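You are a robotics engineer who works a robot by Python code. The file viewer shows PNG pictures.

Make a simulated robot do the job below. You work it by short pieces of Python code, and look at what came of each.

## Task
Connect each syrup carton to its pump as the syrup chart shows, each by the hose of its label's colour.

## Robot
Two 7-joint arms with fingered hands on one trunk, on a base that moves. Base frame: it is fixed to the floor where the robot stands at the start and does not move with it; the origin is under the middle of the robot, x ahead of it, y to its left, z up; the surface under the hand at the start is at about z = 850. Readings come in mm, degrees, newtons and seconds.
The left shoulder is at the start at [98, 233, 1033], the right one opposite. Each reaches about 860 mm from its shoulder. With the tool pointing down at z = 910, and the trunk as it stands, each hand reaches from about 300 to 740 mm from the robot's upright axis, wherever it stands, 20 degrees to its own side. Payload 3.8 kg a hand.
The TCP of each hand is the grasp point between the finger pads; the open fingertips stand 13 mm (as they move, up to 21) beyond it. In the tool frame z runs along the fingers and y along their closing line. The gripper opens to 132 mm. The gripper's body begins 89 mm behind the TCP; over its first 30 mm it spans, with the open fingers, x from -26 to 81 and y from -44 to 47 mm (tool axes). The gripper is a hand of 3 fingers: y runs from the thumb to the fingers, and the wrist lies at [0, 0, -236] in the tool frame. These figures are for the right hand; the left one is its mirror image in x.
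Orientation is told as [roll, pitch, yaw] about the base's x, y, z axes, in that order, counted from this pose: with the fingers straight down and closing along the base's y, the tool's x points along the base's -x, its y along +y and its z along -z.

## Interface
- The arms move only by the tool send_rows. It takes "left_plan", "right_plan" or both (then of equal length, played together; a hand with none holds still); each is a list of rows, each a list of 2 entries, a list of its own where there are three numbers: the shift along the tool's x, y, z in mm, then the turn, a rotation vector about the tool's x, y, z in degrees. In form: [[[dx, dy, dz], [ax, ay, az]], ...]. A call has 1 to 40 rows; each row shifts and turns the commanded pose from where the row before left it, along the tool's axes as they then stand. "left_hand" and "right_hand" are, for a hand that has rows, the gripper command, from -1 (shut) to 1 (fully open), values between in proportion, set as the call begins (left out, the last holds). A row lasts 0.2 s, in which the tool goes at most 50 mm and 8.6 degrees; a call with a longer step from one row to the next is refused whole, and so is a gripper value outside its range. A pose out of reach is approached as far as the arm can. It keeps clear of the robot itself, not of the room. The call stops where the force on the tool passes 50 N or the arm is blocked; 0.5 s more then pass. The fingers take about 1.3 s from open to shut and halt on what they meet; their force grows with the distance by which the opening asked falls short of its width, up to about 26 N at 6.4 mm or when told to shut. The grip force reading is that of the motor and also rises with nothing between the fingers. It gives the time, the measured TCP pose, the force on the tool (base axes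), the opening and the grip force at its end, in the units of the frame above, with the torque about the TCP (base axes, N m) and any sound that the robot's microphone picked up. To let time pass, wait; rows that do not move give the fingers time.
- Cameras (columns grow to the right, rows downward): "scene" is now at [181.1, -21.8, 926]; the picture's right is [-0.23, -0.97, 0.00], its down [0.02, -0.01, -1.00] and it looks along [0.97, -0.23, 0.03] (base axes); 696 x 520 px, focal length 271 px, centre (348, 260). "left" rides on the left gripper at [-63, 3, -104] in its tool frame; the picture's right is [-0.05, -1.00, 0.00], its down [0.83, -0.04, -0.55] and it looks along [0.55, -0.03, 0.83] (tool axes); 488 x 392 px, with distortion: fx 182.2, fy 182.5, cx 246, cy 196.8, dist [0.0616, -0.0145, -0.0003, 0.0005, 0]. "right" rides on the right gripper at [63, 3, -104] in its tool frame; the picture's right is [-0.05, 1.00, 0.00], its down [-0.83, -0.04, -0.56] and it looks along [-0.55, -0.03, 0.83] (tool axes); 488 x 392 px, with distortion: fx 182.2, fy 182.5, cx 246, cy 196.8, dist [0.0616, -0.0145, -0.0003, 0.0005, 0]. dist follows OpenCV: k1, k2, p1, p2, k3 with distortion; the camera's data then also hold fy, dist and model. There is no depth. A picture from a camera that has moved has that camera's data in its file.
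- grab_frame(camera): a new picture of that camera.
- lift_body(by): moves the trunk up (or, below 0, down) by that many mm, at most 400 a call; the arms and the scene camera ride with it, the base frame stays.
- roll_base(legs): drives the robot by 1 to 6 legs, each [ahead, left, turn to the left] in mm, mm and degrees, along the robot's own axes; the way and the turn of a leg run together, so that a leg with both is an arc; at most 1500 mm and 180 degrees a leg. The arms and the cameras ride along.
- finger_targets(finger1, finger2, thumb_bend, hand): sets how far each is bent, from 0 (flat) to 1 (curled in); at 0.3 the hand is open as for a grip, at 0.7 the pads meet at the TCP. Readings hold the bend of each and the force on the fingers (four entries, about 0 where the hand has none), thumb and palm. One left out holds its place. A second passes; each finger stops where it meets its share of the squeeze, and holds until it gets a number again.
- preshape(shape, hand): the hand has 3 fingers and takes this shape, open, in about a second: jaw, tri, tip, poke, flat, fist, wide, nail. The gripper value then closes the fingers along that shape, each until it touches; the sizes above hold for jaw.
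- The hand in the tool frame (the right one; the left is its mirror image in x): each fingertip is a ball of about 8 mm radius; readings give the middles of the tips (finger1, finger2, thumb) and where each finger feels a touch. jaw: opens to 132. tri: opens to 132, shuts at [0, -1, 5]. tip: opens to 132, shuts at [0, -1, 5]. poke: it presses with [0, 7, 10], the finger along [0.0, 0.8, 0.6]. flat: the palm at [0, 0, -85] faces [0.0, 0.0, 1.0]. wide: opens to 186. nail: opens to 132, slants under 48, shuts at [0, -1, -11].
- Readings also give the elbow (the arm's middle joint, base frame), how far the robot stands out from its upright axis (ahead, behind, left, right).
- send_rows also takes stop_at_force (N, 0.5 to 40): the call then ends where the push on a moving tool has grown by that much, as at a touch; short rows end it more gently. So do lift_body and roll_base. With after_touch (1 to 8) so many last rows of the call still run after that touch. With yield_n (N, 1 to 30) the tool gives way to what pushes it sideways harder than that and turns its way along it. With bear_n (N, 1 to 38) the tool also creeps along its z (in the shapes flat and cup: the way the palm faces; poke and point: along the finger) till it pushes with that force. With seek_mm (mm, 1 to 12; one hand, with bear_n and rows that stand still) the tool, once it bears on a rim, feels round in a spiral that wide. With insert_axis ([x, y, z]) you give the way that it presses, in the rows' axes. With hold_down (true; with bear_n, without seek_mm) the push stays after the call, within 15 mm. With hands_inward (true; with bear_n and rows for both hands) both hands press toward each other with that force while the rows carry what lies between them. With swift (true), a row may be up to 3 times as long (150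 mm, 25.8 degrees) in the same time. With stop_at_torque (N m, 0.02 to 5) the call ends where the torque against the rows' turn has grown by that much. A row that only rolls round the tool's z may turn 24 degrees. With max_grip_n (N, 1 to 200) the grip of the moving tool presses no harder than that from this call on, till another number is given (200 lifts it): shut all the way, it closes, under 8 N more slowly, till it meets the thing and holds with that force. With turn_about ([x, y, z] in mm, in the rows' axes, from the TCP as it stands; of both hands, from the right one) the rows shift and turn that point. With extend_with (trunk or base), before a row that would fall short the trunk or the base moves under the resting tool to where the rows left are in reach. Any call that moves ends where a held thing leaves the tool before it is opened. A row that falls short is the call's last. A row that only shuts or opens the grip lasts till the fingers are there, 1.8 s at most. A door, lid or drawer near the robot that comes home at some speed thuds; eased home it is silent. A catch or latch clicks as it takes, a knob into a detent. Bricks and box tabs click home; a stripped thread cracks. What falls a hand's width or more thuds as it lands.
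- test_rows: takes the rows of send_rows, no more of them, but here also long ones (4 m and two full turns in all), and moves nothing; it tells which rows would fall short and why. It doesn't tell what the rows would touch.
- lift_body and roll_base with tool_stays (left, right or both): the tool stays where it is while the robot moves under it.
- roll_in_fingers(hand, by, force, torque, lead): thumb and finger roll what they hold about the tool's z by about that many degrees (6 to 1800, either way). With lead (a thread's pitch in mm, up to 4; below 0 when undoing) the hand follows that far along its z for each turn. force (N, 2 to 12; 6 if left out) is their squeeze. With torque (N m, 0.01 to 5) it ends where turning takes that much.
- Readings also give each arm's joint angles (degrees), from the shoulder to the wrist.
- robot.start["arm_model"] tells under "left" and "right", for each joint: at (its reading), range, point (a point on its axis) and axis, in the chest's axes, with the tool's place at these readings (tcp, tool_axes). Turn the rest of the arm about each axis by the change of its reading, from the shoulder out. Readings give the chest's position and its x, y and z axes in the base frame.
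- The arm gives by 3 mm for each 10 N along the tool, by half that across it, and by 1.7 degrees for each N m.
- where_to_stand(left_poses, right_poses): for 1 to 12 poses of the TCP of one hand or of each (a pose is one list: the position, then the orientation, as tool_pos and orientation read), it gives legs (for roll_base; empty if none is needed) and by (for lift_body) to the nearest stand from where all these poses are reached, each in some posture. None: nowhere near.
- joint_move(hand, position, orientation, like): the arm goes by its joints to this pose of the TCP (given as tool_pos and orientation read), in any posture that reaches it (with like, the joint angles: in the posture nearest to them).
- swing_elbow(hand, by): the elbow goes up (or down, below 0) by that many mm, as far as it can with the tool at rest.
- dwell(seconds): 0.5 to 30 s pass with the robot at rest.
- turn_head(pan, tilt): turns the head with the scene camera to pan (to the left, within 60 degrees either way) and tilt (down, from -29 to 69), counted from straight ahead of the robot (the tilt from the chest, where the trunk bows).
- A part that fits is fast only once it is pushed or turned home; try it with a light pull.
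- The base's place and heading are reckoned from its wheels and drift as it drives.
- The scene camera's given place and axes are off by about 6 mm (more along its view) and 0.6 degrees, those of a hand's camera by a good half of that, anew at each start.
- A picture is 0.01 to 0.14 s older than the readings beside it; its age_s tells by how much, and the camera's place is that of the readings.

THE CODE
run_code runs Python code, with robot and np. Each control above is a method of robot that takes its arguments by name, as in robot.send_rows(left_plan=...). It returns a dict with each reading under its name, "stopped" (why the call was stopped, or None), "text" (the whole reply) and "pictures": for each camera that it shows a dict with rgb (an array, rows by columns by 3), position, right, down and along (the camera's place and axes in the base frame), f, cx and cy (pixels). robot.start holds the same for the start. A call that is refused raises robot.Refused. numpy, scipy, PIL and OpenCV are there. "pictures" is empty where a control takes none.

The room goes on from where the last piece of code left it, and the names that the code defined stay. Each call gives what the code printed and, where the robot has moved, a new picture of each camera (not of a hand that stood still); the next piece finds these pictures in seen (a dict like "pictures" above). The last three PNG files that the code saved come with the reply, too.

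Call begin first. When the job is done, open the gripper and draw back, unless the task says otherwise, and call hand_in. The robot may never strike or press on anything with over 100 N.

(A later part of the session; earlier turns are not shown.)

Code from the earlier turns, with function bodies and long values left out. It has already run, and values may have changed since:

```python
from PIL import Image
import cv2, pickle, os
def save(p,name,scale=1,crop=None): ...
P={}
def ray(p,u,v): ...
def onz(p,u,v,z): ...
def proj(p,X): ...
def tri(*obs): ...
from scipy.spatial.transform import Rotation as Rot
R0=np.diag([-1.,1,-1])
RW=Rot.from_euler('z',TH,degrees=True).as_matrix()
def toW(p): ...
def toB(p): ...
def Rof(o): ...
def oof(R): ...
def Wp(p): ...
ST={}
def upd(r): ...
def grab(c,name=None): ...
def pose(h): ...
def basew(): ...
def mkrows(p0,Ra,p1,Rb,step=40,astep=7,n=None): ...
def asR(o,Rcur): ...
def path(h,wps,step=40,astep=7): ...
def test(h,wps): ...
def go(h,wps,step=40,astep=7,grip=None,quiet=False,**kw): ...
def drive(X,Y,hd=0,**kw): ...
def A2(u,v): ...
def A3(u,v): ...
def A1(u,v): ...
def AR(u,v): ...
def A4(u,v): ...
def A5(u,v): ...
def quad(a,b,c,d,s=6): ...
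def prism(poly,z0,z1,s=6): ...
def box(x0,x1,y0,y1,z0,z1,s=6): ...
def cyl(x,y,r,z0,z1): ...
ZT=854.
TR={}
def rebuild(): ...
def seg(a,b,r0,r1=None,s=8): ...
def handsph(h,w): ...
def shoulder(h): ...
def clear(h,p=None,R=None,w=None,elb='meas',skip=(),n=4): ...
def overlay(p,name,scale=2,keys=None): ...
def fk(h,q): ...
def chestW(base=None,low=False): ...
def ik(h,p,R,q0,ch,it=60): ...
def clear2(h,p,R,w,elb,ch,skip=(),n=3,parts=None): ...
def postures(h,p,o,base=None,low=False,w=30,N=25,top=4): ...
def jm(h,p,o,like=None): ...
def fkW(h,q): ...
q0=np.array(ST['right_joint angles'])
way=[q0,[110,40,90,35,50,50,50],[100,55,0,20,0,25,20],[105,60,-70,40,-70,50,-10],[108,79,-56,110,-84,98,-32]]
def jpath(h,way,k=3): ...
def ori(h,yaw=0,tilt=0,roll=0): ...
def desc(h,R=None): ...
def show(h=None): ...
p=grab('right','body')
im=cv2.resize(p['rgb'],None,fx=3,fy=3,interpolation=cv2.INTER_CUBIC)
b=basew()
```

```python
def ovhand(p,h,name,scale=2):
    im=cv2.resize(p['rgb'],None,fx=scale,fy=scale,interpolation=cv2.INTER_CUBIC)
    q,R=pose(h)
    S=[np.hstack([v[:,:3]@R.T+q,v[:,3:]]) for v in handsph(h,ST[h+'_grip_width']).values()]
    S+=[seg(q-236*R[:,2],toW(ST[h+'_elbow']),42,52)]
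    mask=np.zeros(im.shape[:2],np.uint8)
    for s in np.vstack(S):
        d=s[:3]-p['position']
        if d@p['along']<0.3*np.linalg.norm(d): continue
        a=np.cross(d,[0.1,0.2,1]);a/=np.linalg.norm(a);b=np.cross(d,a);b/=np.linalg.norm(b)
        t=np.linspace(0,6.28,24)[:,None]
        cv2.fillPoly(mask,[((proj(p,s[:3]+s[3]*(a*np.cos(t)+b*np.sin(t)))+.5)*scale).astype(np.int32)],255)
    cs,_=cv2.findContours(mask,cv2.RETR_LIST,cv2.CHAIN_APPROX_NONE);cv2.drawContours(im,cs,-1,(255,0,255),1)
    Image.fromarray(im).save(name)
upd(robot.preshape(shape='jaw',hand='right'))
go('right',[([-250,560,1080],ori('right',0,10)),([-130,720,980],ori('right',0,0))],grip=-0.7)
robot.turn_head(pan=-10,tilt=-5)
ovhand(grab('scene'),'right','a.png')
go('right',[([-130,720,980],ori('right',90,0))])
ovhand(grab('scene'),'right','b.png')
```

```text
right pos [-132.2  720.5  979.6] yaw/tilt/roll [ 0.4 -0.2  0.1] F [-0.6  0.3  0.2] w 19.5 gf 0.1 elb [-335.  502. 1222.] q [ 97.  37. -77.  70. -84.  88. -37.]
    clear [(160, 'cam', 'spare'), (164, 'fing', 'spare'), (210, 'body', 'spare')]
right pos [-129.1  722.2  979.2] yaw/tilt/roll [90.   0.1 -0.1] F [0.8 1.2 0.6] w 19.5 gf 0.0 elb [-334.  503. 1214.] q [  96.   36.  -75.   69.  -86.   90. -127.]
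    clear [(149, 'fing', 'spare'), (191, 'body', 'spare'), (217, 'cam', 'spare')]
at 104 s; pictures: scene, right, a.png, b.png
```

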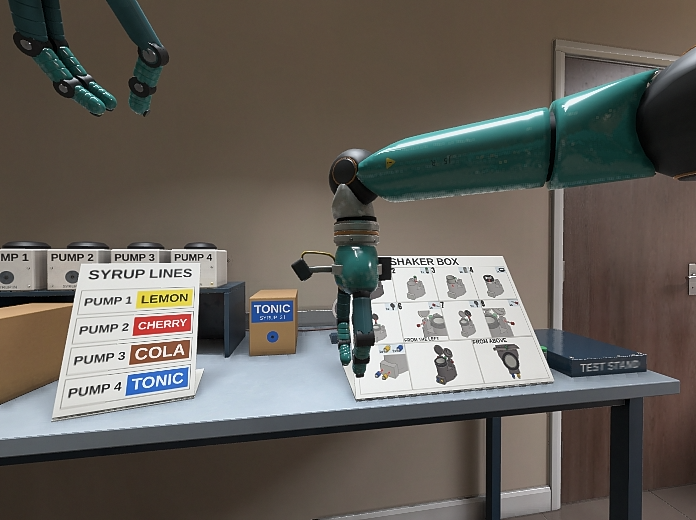

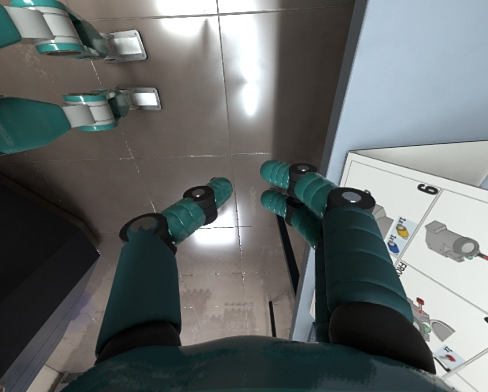

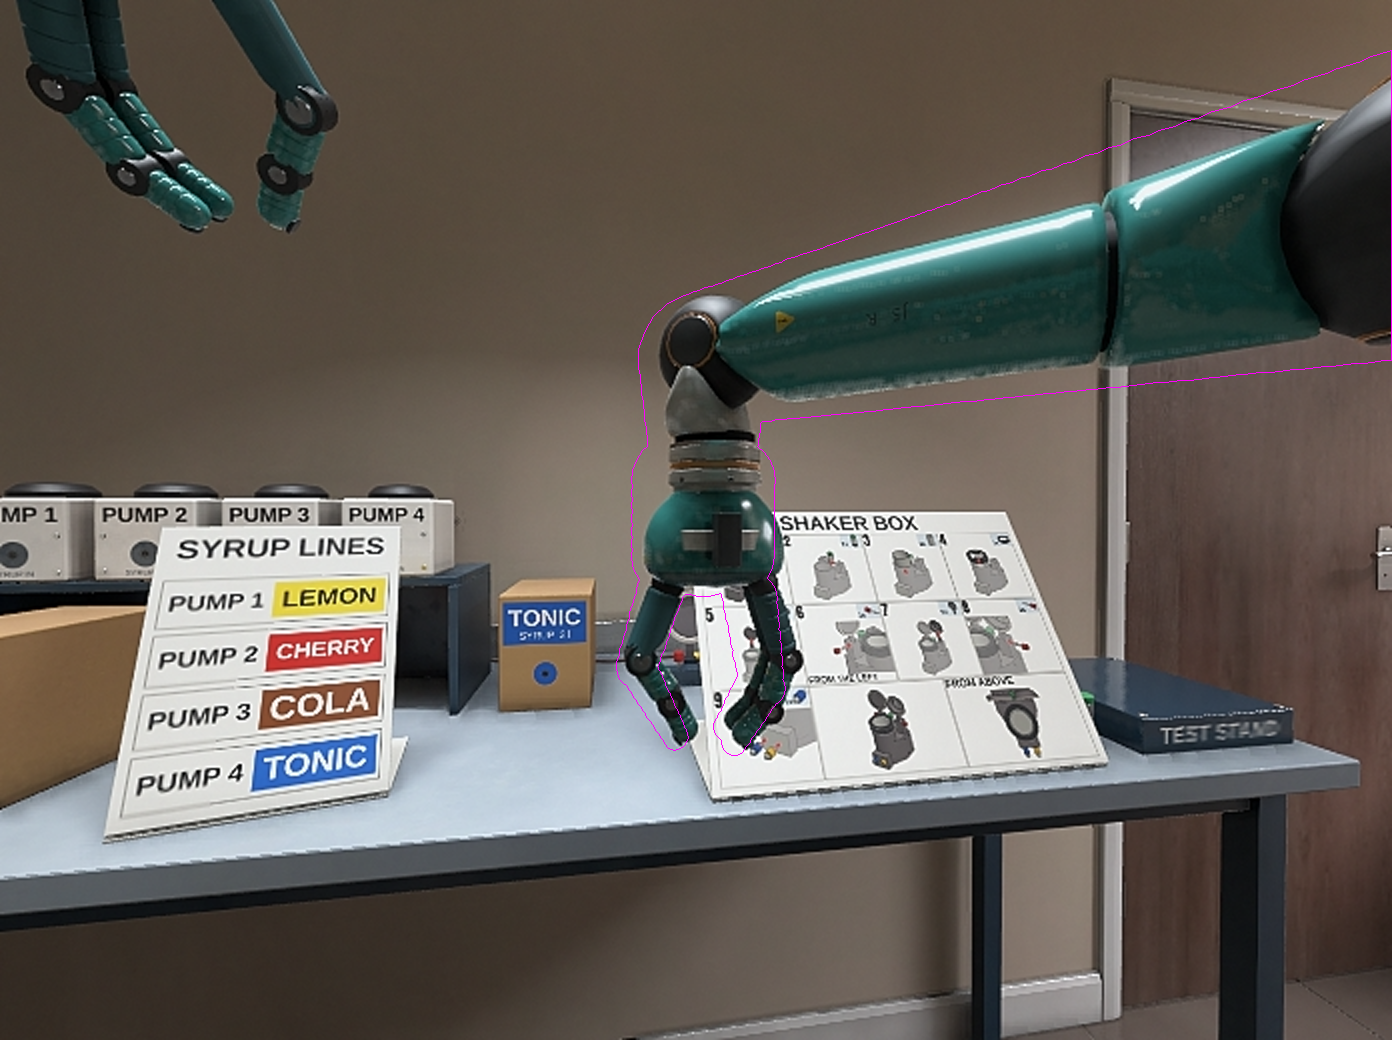

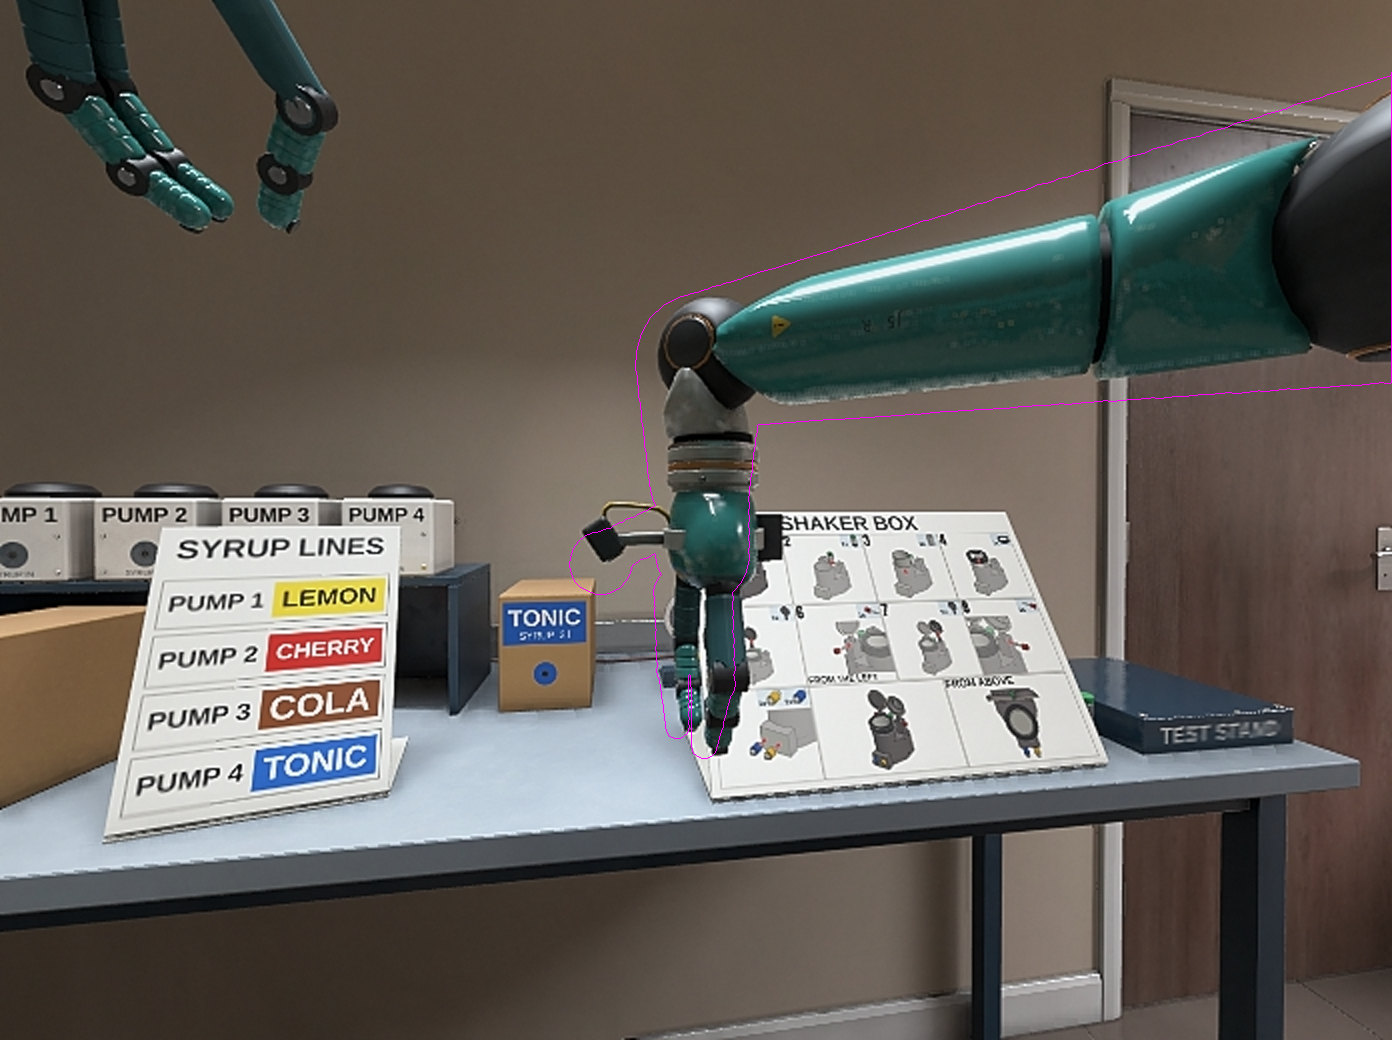

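```python
def handsph(h,w):
    y=w/2+8; d=y-17.8; S={}; f=[]
    for x in(-12,12):
        f+=[seg((x,y,5),(x,36+.65*d,-11),8,9,4),seg((x,36+.65*d,-11),(x,46+.4*d,-44),9,11,4),seg((x,46+.4*d,-44),(x,32,-90),11,13,5)]
    f+=[seg((0,-y,4),(0,-25-.85*d,-15),8,9,4),seg((0,-25-.85*d,-15),(0,-45-.4*d,-44),9,11,4),seg((0,-45-.4*d,-44),(0,-25,-92),11,13,5)]
    S['fing']=np.vstack(f)
    S['body']=np.vstack([seg((0,yy,-114),(0,yy*.8,-125),27) for yy in(-18,0,20)]+[seg((0,0,-130),(0,0,-236),29,32)])
    sx=1 if h=='right' else -1
    S['cam']=np.vstack([seg((sx*68,-4,-116),(sx*68,10,-116),15),seg((sx*25,3,-118),(sx*63,3,-118),8),seg((sx*30,3,-135),(sx*63,3,-138),6),seg((-sx*36,3,-105),(-sx*36,3,-130),9)])
    return S
def armsph(p,R,elb,sh): return {'fore':seg(p-236*R[:,2],elb,34,40),'upper':seg(elb,sh,44,55)}
def clr(h,p,R,w,elb,sh,skip=(),n=3,parts=None):
    S={k:np.hstack([v[:,:3]@R.T+p,v[:,3:]]) for k,v in handsph(h,w).items()}
    if elb is not None: S.update(armsph(p,R,elb,sh))
    out=[]
    for k,s in S.items():
        if parts and k not in parts: continue
        for o,t in TR.items():
            if o not in skip: out.append((round(float((t.query(s[:,:3])[0]-s[:,3]).min())),k,o))
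        m=s[:,0]>-12-s[:,3]
        if m.any() and k!='fing': out.append((round(float((s[m,2]-s[m,3]).min()-ZT)),k,'table'))
    return sorted(out)[:n]
def clear(h,p=None,R=None,w=None,elb='meas',skip=(),n=4):
    if p is None: p,R=pose(h)
    if w is None: w=ST[h+'_grip_width']
    if isinstance(elb,str): elb=toW(ST[h+'_elbow'])
    return clr(h,np.array(p,float),asR(R,None),w,elb,shoulder(h),skip,n)
def clear2(h,p,R,w,elb,ch,skip=(),n=3,parts=None):
    return clr(h,p,R,w,elb,ch[0]+ch[1]@np.array([36,233 if h=='left' else -233,31]),skip,n,parts)
def postures(h,p,o,base=None,low=False,w=30,top=5):
    R=asR(o,None);p=np.array(p,float);ch=chestW(base,low);sols=[]
    for q3 in(-140,-120,-100,-80,-60,-40,-20):
      for q7 in(-100,60):
        q,e,ok=ik(h,p,R,[110+(-80-q3)*.5,50,q3,70,-90,70,q7],ch)
        if ok and q[5]>0 and q[2]<20 and all(np.linalg.norm(e-s[2])>20 for s in sols): sols.append((clear2(h,p,R,w,e,ch,parts=('fore','upper'),n=1)[0],q,e))
    sols.sort(key=lambda s:-s[2][2])
    for s in sols[:top]: print('   ',s[0],s[1].round(),s[2].round())
    if not sols: print('    none')
    return sols
for b in[(-220,800,0),(-220,950,0),(-220,1050,0)]:
    print(b,'R');postures('right',[295,600,868],ori('right',90,20),b)
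for b in[(-200,500,0),(-200,620,0)]:
    print(b,'L');postures('left',[295,600,868],ori('left',90,20),b)
print('R ins');postures('right',[240,876,905],ori('right',0,20),(-220,1050,0));
print('R ins');postures('right',[240,1071,1062],ori('right',0,20),(-220,1050,0));
```

```text
(-220, 800, 0) R
    (21, 'fore', 'spare') [  98.   58. -114.   83.  -49.   47. -157.] [  75.  390. 1246.]
    (0, 'fore', 'spare') [  87.   60.  -95.   83.  -64.   55. -150.] [  64.  368. 1206.]
    (-19, 'fore', 'spare') [  78.   60.  -81.   83.  -73.   62. -147.] [  56.  359. 1173.]
    (-35, 'fore', 'spare') [  69.   58.  -65.   83.  -82.   70. -145.] [  48.  356. 1136.]
    (-36, 'fore', 'spare') [  61.   53.  -51.   83.  -91.   78. -144.] [  41.  362. 1097.]
(-220, 950, 0) R
    (22, 'fore', 'spare') [ 102.   64. -133.   71.  -25.   51.  171.] [  51.  513. 1263.]
    (-19, 'fore', 'spare') [  75.   70.  -82.   72.  -62.   66. -171.] [  16.  467. 1185.]
    (-33, 'fore', 'spare') [  63.   68.  -61.   72.  -74.   75. -168.] [   6.  463. 1145.]
    (-32, 'fore', 'spare') [  55.   63.  -45.   71.  -84.   82. -166.] [   1.  467. 1110.]
    (-34, 'fore', 'spare') [  50.   58.  -31.   71.  -94.   90. -166.] [  -1.  477. 1079.]
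(-220, 1050, 0) R
    (1, 'fore', 'spare') [  90.   68. -121.   53.  -29.   65.  160.] [  35.  586. 1222.]
    (-13, 'fore', 'spare') [ 80.  70. -99.  54. -45.  70. 167.] [  20.  570. 1198.]
    (-22, 'fore', 'spare') [ 74.  70. -85.  54. -54.  73. 170.] [  13.  565. 1180.]
    (-35, 'fore', 'spare') [  49.   45.    5.   53. -126.  108.  170.] [  14.  612. 1044.]
(-200, 500, 0) L
    (54, 'fore', 'spare') [ 117.   18. -132.   74.  -57.   62.   59.] [ 134.  681. 1283.]
    (50, 'fore', 'spare') [ 111.   23. -122.   75.  -68.   69.   63.] [ 142.  709. 1263.]
    (46, 'fore', 'spare') [ 107.   25. -115.   75.  -74.   73.   65.] [ 146.  725. 1248.]
    (32, 'fore', 'spare') [ 100.   27. -103.   75.  -85.   82.   66.] [ 149.  748. 1216.]
    (22, 'fore', 'spare') [ 96.  28. -97.  75. -90.  86.  66.] [ 149.  757. 1198.]
(-200, 620, 0) L
    (26, 'fore', 'spare') [ 113.    0. -128.   49.  -50.   74.   56.] [ 115.  713. 1230.]
    (22, 'fore', 'spare') [ 108.    3. -116.   49.  -63.   79.   60.] [ 124.  730. 1215.]
    (8, 'fore', 'spare') [ 101.    6. -100.   49.  -81.   87.   62.] [ 131.  750. 1186.]
    (-12, 'fore', 'spare') [ 94.   6. -84.  49. -98.  95.  62.] [ 132.  762. 1153.]
    (-21, 'fore', 'spare') [  86.    4.  -68.   49. -116.  104.   60.] [ 125.  764. 1118.]
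R ins
    (105, 'fore', 'chart') [ 131.   43. -145.  118. -108.   26.   14.] [  67.  752. 1383.]
    (105, 'fore', 'chart') [ 125.   49. -137.  118. -108.   34.    8.] [  69.  713. 1361.]
    (102, 'fore', 'spare') [ 120.   54. -129.  118. -108.   41.    5.] [  69.  686. 1340.]
    (92, 'fore', 'spare') [ 115.   57. -123.  119. -109.   46.    2.] [  68.  668. 1321.]
    (70, 'fore', 'spare') [ 104.   61. -108.  119. -111.   56.   -2.] [  64.  635. 1277.]
R ins
    (141, 'fore', 'pump4') [ 143.   31. -120.  100.  -63.   50.  -10.] [  35.  843. 1433.]
    (141, 'fore', 'pump4') [ 138.   33. -114.  100.  -69.   54.   -7.] [  48.  828. 1420.]
    (141, 'fore', 'pump4') [ 134.   35. -108.  100.  -74.   60.   -5.] [  63.  813. 1401.]
    (141, 'fore', 'pump4') [124.  37. -96. 100. -83.  70.  -2.] [  88.  791. 1361.]
    (141, 'fore', 'pump4') [114.  37. -83. 100. -91.  81.  -2.] [ 107.  778. 1314.]
at 104 s; pictures: none, as the robot has not moved
```

```python
go('right',[([-250,560,1100],ori('right',20,30)),([-300,520,1280],ori('right',0,50))])
robot.turn_head(pan=0,tilt=20)
drive(-400,500,0)
drive(-205,500,0)
show()
```

```text
right pos [-302.7  518.8 1281.5] yaw/tilt/roll [-0.3 50.1  0.1] F [0.1 0.2 0.3] w 19.5 gf 0.0 elb [-602.  268. 1325.] q [105. 103. -46. 136. -85.  86. -27.]
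    clear [(462, 'fing', 'spare'), (538, 'fing', 'stand'), (562, 'body', 'spare')]
base [-389.9  496.8    0.3] None
base [-208.2  499.7    0.1] None
left pos [ 311.2  680.2 1278.4] yaw/tilt/roll [-0.  40.2  0. ] F [-0.6 -0.1  0.2] w 20.6 gf 0.1 elb [  41.  926. 1337.] q [111.  67. -59. 103. -98.  94. -29.]
    clear [(204, 'fing', 'spare'), (216, 'cam', 'spare'), (233, 'body', 'spare')]
right pos [ 164.8  218.7 1281.7] yaw/tilt/roll [-0.1 50.1  0.1] F [-1.1  0.6  0.2] w 19.5 gf 0.0 elb [-131.  -30. 1324.] q [105. 103. -46. 136. -85.  86. -27.]
    clear [(144, 'fing', 'spare'), (212, 'cam', 'spare'), (219, 'body', 'spare')]
at 115 s; pictures: scene, right, left
```

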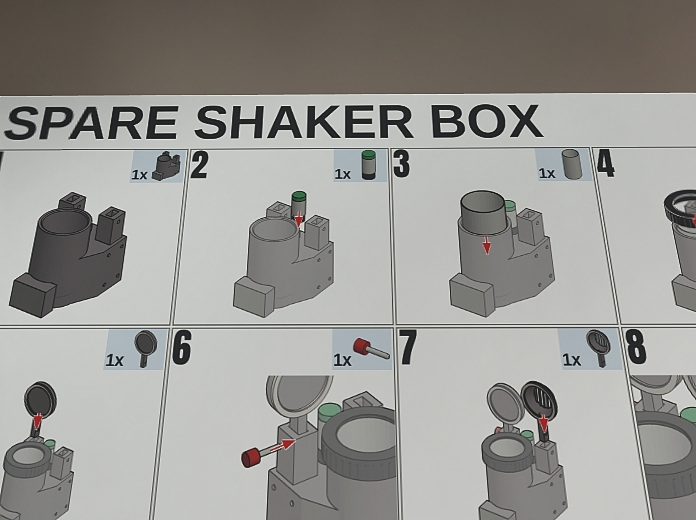

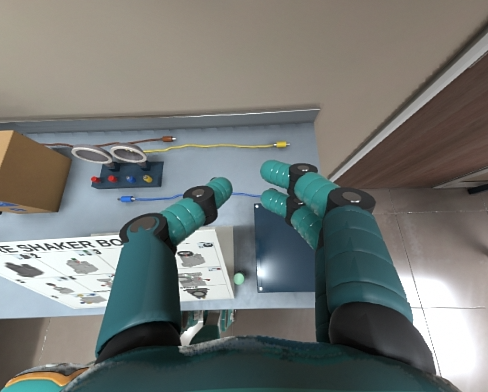

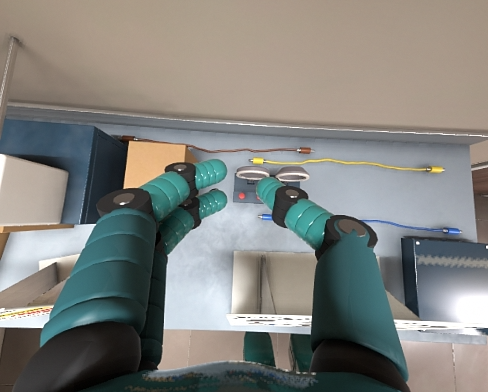

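```python
from scipy.spatial.transform import Slerp
def interp(p0,Ra,p1,Rb,t): return p0+(p1-p0)*t, Ra@Rot.from_rotvec(Rot.from_matrix(Ra.T@Rb).as_rotvec()*t).as_matrix()
def precheck(h,wps,w=None,skip=()):
    p,R=pose(h);q=np.array(ST[h+'_joint angles']);ch=chestW();worst=[];bad=0
    w=ST[h+'_grip_width'] if w is None else w
    for wp in wps:
        p1=np.array(wp[0],float) if wp[0] is not None else p;R1=asR(wp[1],R)
        n=len(mkrows(p,R,p1,R1,25,8));best=(1e9,)
        for t in np.arange(1,n+1)/n:
            pp,RR=interp(p,R,p1,R1,t);q,e,ok=ik(h,pp,RR,q,ch);bad+=not ok
            best=min(best,clear2(h,pp,RR,w,e,ch,skip,n=1)[0])
        worst.append((best,q.round().tolist()));p,R=p1,R1
    return worst,bad
def sgo(h,wps,margin=8,chunk=3,step=35,astep=7,grip=None,skip=(),quiet=False,w=None,force=None):
    "move in short calls; before each, check the model clearance with the elbow as measured"
    for wp in wps:
        p0,Ra=pose(h);p1=np.array(wp[0],float) if wp[0] is not None else p0;Rb=asR(wp[1],Ra)
        n=int(np.ceil(len(mkrows(p0,Ra,p1,Rb,step,astep))/chunk))
        for t in np.arange(1,n+1)/n:
            pp,RR=interp(p0,Ra,p1,Rb,t)
            wo,bad=precheck(h,[(pp,RR)],w,skip)
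            now=clear(h,skip=skip,w=w,n=1)[0][0]
            if wo[0][0][0]<min(margin,now-1):
                print('ABORT predicted',wo,bad); show(h); return False
            kw={} if force is None else dict(stop_at_force=force)
            r=go(h,[(pp,RR)],step,astep,grip=grip,quiet=True,**kw); grip=None
            pe,Re=pose(h);err=np.linalg.norm(pe-pp);ae=np.degrees(Rot.from_matrix(Re.T@RR).magnitude())
            if r['stopped'] or err>10 or ae>4:
                print('ABORT',r['stopped'],err,ae,[l for l in r['text'].split('\n') if 'short' in l]); show(h); return False
    if not quiet: show(h)
    return True
def gv(w): return float(np.clip(w/66-1,-1,1))
h='left'
ok=sgo(h,[([230,860,1200],ori(h,0,35)),([170,870,1000],ori(h,0,45))],grip=gv(70))
if ok:
    p=grab(h,'t1')
    ok=sgo(h,[([185,875,915],ori(h,0,50))])
    p=grab(h,'t2'); save(p,'a.png',3)
```

```text
left pos [172.5 869.7 999.6] yaw/tilt/roll [ 0.1 44.4 -0.1] F [ 0.1 -0.1  0.5] w 69.2 gf 0.0 elb [-156.  979. 1393.] q [   1.  134.  -21.  144. -163.   29.   26.]
    clear [(69, 'fing', 'chart'), (72, 'fing', 'tonic'), (101, 'body', 'chart')]
left pos [183.7 875.2 913.5] yaw/tilt/roll [-0.4 50.1 -0.1] F [-0.1  0.6 -0.9] w 69.2 gf 0.2 elb [-203. 1066. 1168.] q [ -12.   90.   -9.  139. -163.   47.  -13.]
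    clear [(61, 'fing', 'tonic'), (71, 'fing', 'chart'), (79, 'body', 'chart')]
at 122 s; pictures: scene, left, a.png
```

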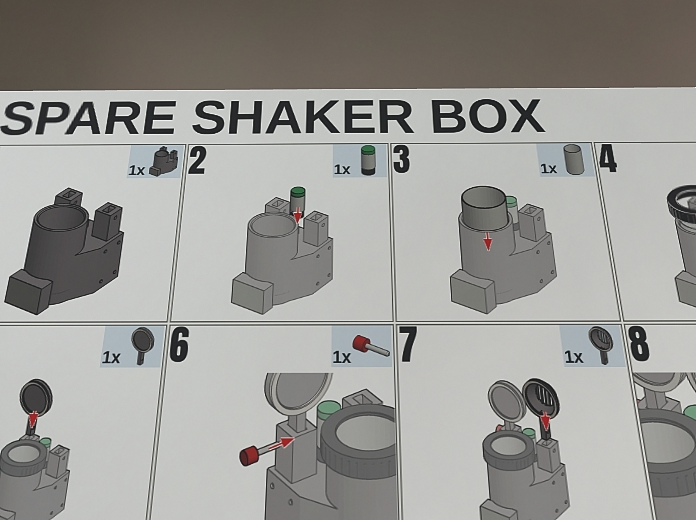

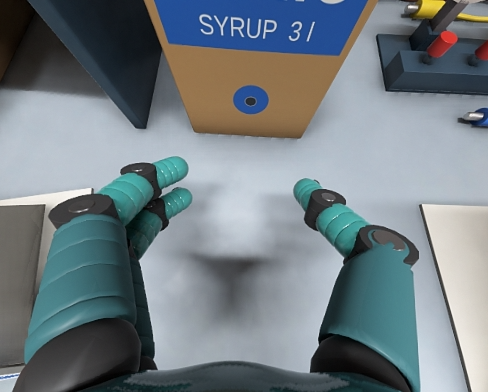

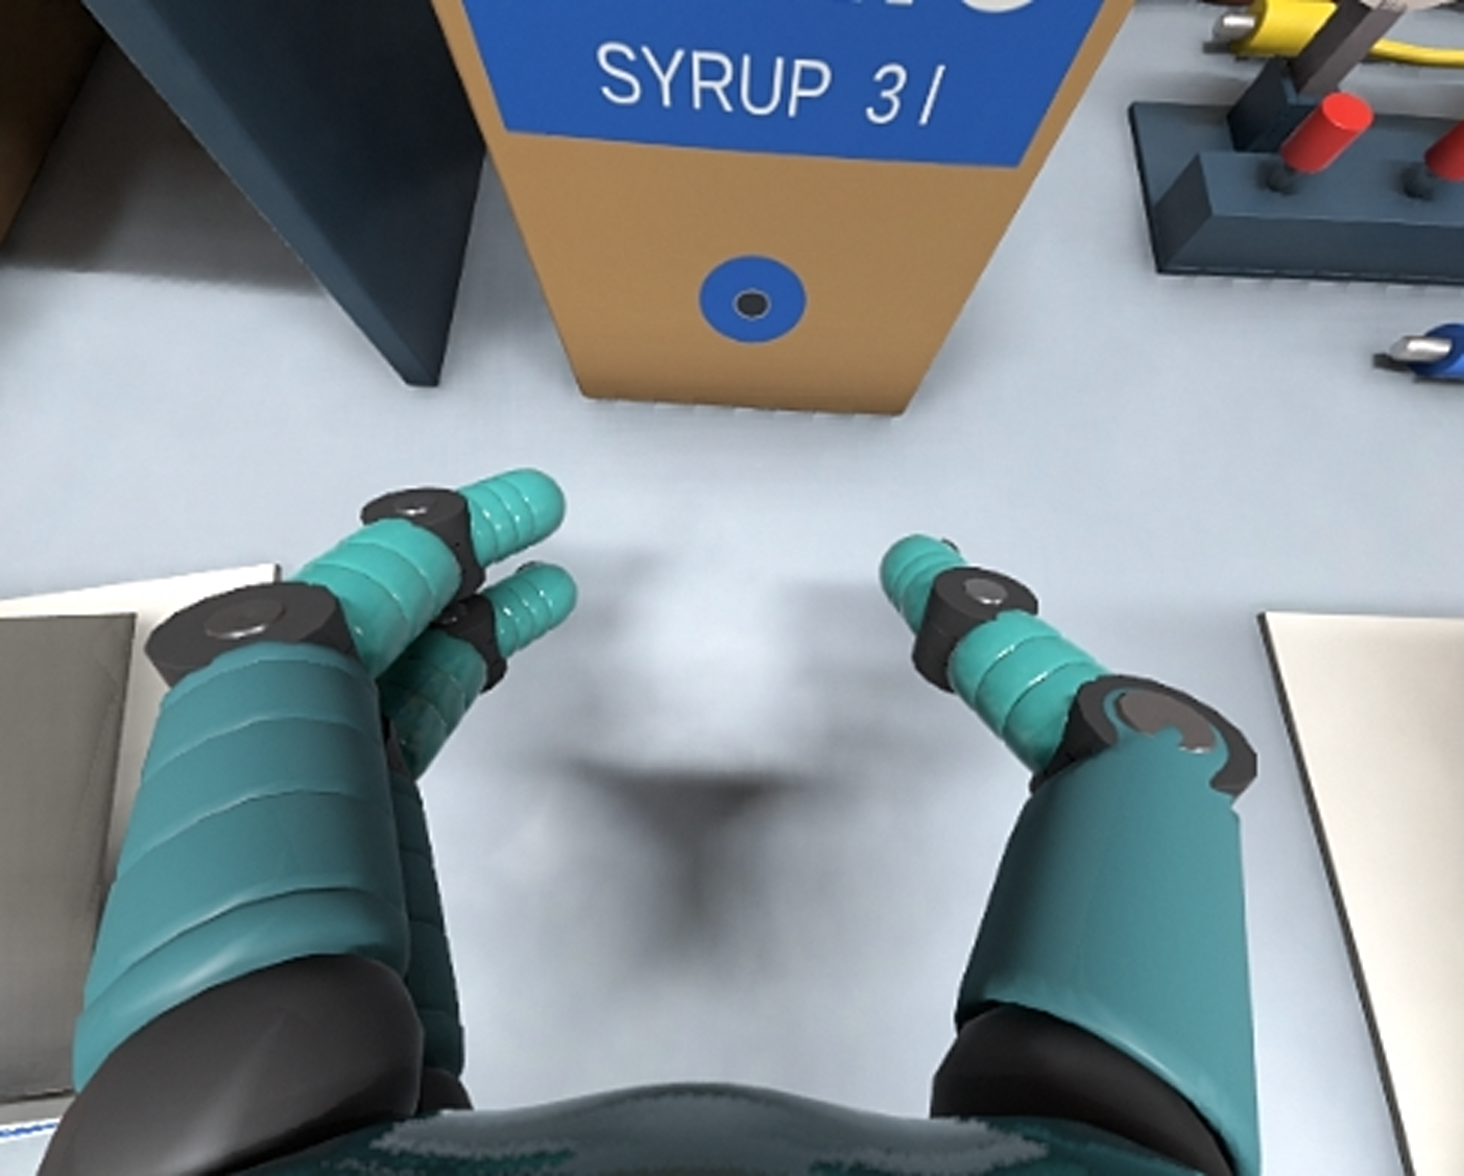

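```python
def darkc(p,u,v,r=5):
    "sub-pixel centre of the dark hole near (u,v)"
    im=p['rgb'].astype(np.float32);S=6
    x0,y0=int(round(u))-3*r,int(round(v))-3*r
    c=cv2.resize(im[y0:y0+6*r+1,x0:x0+6*r+1],None,fx=S,fy=S,interpolation=cv2.INTER_CUBIC)
    g=c.max(2);cy=cx=int((3*r+.5)*S)
    yy,xx=np.mgrid[:g.shape[0],:g.shape[1]];near=np.hypot(yy-cy,xx-cx)<r*S
    gb=cv2.GaussianBlur(g,(0,0),S);i=np.argmin(np.where(near,gb,1e9));sy,sx=divmod(i,g.shape[1])
    d=np.hypot(yy-sy,xx-sx);lo=gb[sy,sx];hi=np.percentile(g[(d<1.8*r*S)],70)
    n,lab=cv2.connectedComponents((g<(lo+hi)/2).astype(np.uint8));m=lab==lab[sy,sx]
    return x0+(xx[m].mean()+.5)/S-.5,y0+(yy[m].mean()+.5)/S-.5,np.sqrt(m.sum()/np.pi)/S
sgo(h,[([215,900,925],ori(h,-20,45))],quiet=True);grab(h,'t3')
sgo(h,[([215,850,935],ori(h,20,40))],quiet=True);grab(h,'t4')
sgo(h,[([215,860,1000],ori(h,10,25))]);grab(h,'t5')
def crops(names,X,r=25,S=6,marks=None):
    out=[]
    for i,n in enumerate(names):
        p=P[n];u,v=proj(p,X)[0];x0,y0=int(round(u))-r,int(round(v))-r
        im=cv2.copyMakeBorder(p['rgb'],200,200,200,200,0)[y0+200:y0+200+2*r,x0+200:x0+200+2*r]
        im=cv2.resize(im,None,fx=S,fy=S,interpolation=cv2.INTER_CUBIC)
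        for M in ([X] if marks is None else marks):
            u,v=proj(p,M)[0];cv2.drawMarker(im,(int((u-x0+.5)*S),int((v-y0+.5)*S)),(0,255,0),cv2.MARKER_CROSS,9,1)
        cv2.putText(im,'%s %d,%d'%(n,x0,y0),(2,12),0,.45,(255,255,0));out.append(im)
    return np.hstack(out)
def onx(p,u,v,x):
    d=ray(p,u,v); return p['position']+d*(x-p['position'][0])/d[0]
X0=onx(P['t2'],750/3-1/3,303/3-1/3,264);print(X0)
obs=[]
for n in['t1','t2','t3','t4','t5']:
    u,v=proj(P[n],X0)[0];c=darkc(P[n],u,v,5);print(n,np.round([u,v],1),np.round(c,1));obs.append((P[n],c[0],c[1]))
X,res=tri(*obs);print(X,res)
save(crops(['t1','t2','t3','t4','t5'],X),'a.png')
```

```text
left pos [214.  860.4 999.7] yaw/tilt/roll [10.  25.6  0.2] F [-0.7  0.2 -0.3] w 69.3 gf 0.1 elb [ -98. 1048. 1159.] q [  34.   83.  -16.  128. -110.   87.  -31.]
    clear [(33, 'fing', 'tonic'), (82, 'fing', 'shelf'), (96, 'fing', 'chart')]
[264.  873.6 906. ]
t1 [242.9 135.1] [244.1 133.4   2.4]
t2 [249.7 100.7] [250.2 101.    4.5]
t3 [259.2 131. ] [256.3 129.    3.4]
t4 [242.9 129.3] [244.7 130.    3.1]
t5 [242.3 134.4] [244.1 131.2   6. ]
[268.8 872.8 900.3] [1.1, 0.3, 1.2, 1.9, 0.3]
at 127 s; pictures: scene, left, a.png
```

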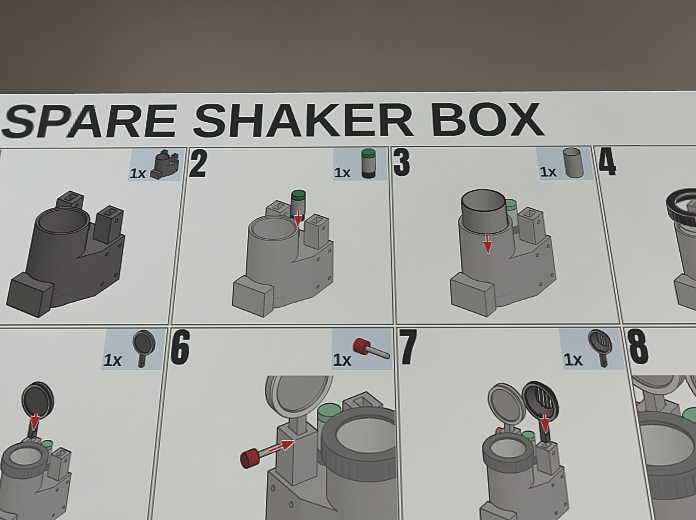

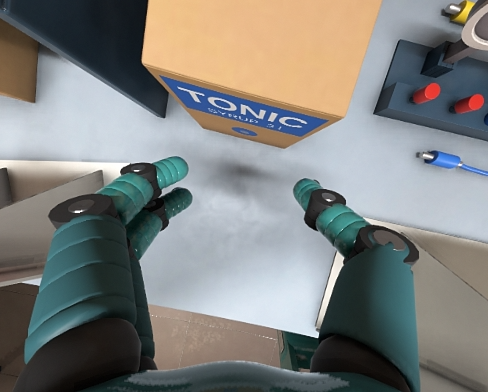

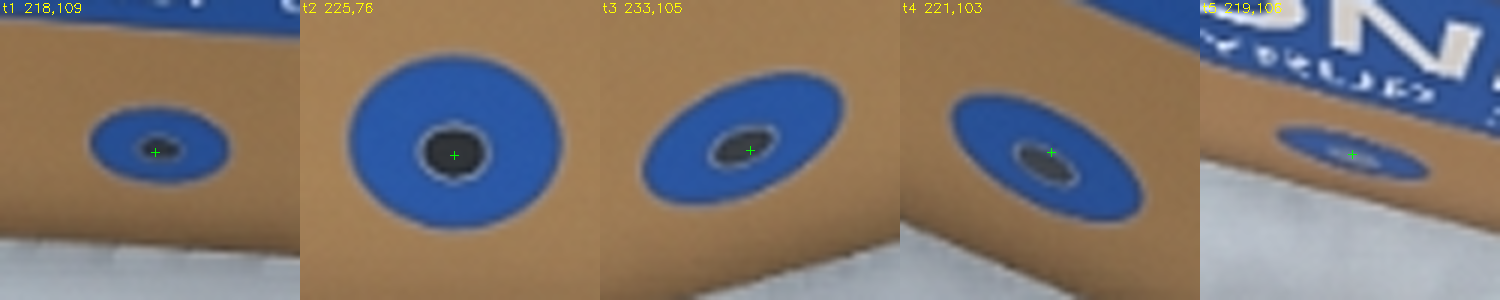

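```python
def look(c,name=None):
    upd(robot.dwell(seconds=0.5)); return grab(c,name)
ok=sgo(h,[([240,850,1100],ori(h,20,20)),([290,740,1120],ori(h,60,15))],grip=gv(45))
r=upd(robot.swing_elbow(hand=h,by=120));show(h)
ok=sgo(h,[([290,640,1020],ori(h,90,20))])
p=look(h,'b1');save(p,'a.png',3)
```

```text
left pos [ 289.4  740.7 1120.4] yaw/tilt/roll [59.7 14.9 -0.1] F [ 0.1 -0.4  0.6] w 45.5 gf 0.0 elb [  75.  913. 1271.] q [ 98.  60. -63.  93. -91. 110.  23.]
    clear [(91, 'fing', 'spare'), (116, 'fing', 'tonic'), (128, 'body', 'spare')]
left pos [ 291.   740.4 1119.3] yaw/tilt/roll [59.7 14.9  0. ] F [ 0.   0.1 -0.1] w 45.5 gf 0.0 elb [  38.  884. 1386.] q [ 130.   62. -110.   94.  -70.   84.   18.]
    clear [(92, 'fing', 'spare'), (115, 'fing', 'tonic'), (128, 'body', 'spare')]
left pos [ 288.7  641.  1018.6] yaw/tilt/roll [89.7 19.8  0.2] F [-0.2 -0.3  0.8] w 45.5 gf 0.0 elb [ 106.  768. 1351.] q [ 122.   37. -114.   82.  -65.   82.   56.]
    clear [(57, 'fing', 'rack'), (89, 'fing', 'spare'), (90, 'body', 'spare')]
at 135 s; pictures: scene, left, a.png
```

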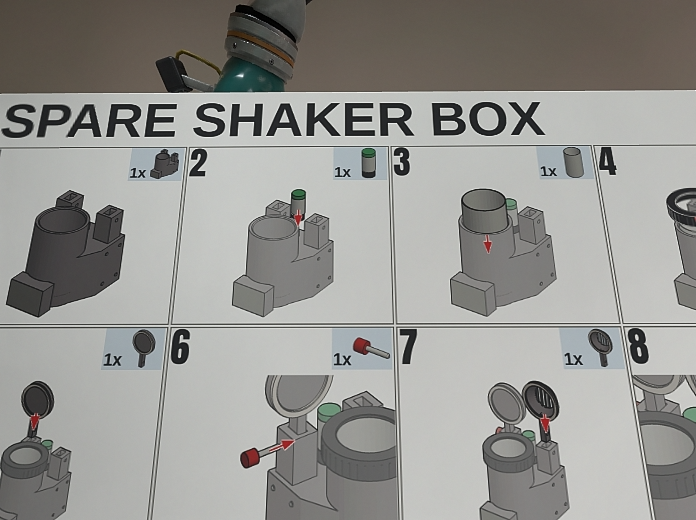

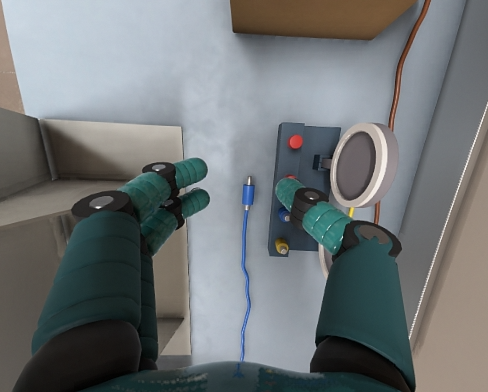

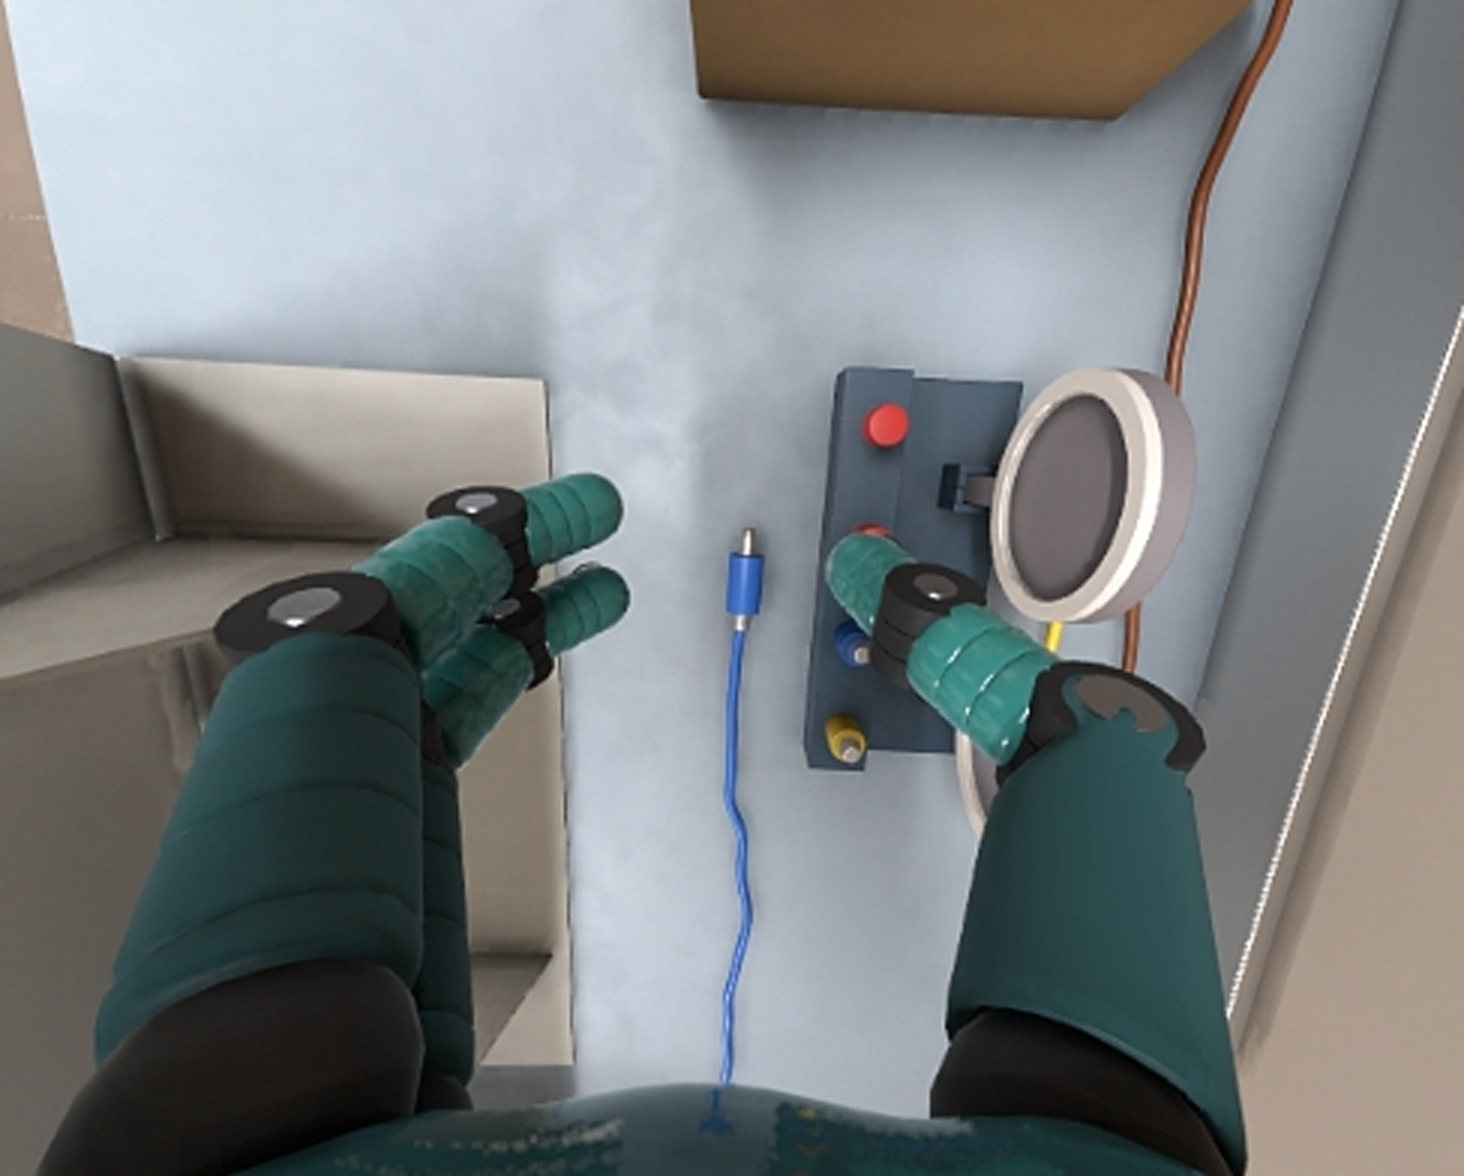

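```python
ok=sgo(h,[([270,605,945],ori(h,90,20))],grip=gv(88))
p=look(h,'b2');save(p,'a.png',3)
```

```text
left pos [270.5 603.  945.3] yaw/tilt/roll [90.1 20.4  0.2] F [ 0.1 -0.8  0.1] w 85.6 gf 0.0 elb [ 122.  739. 1313.] q [ 117.   30. -115.   83.  -68.   76.   65.]
    clear [(36, 'fing', 'rack'), (50, 'fing', 'spare'), (81, 'fore', 'spare')]
at 136 s; pictures: scene, left, a.png
```

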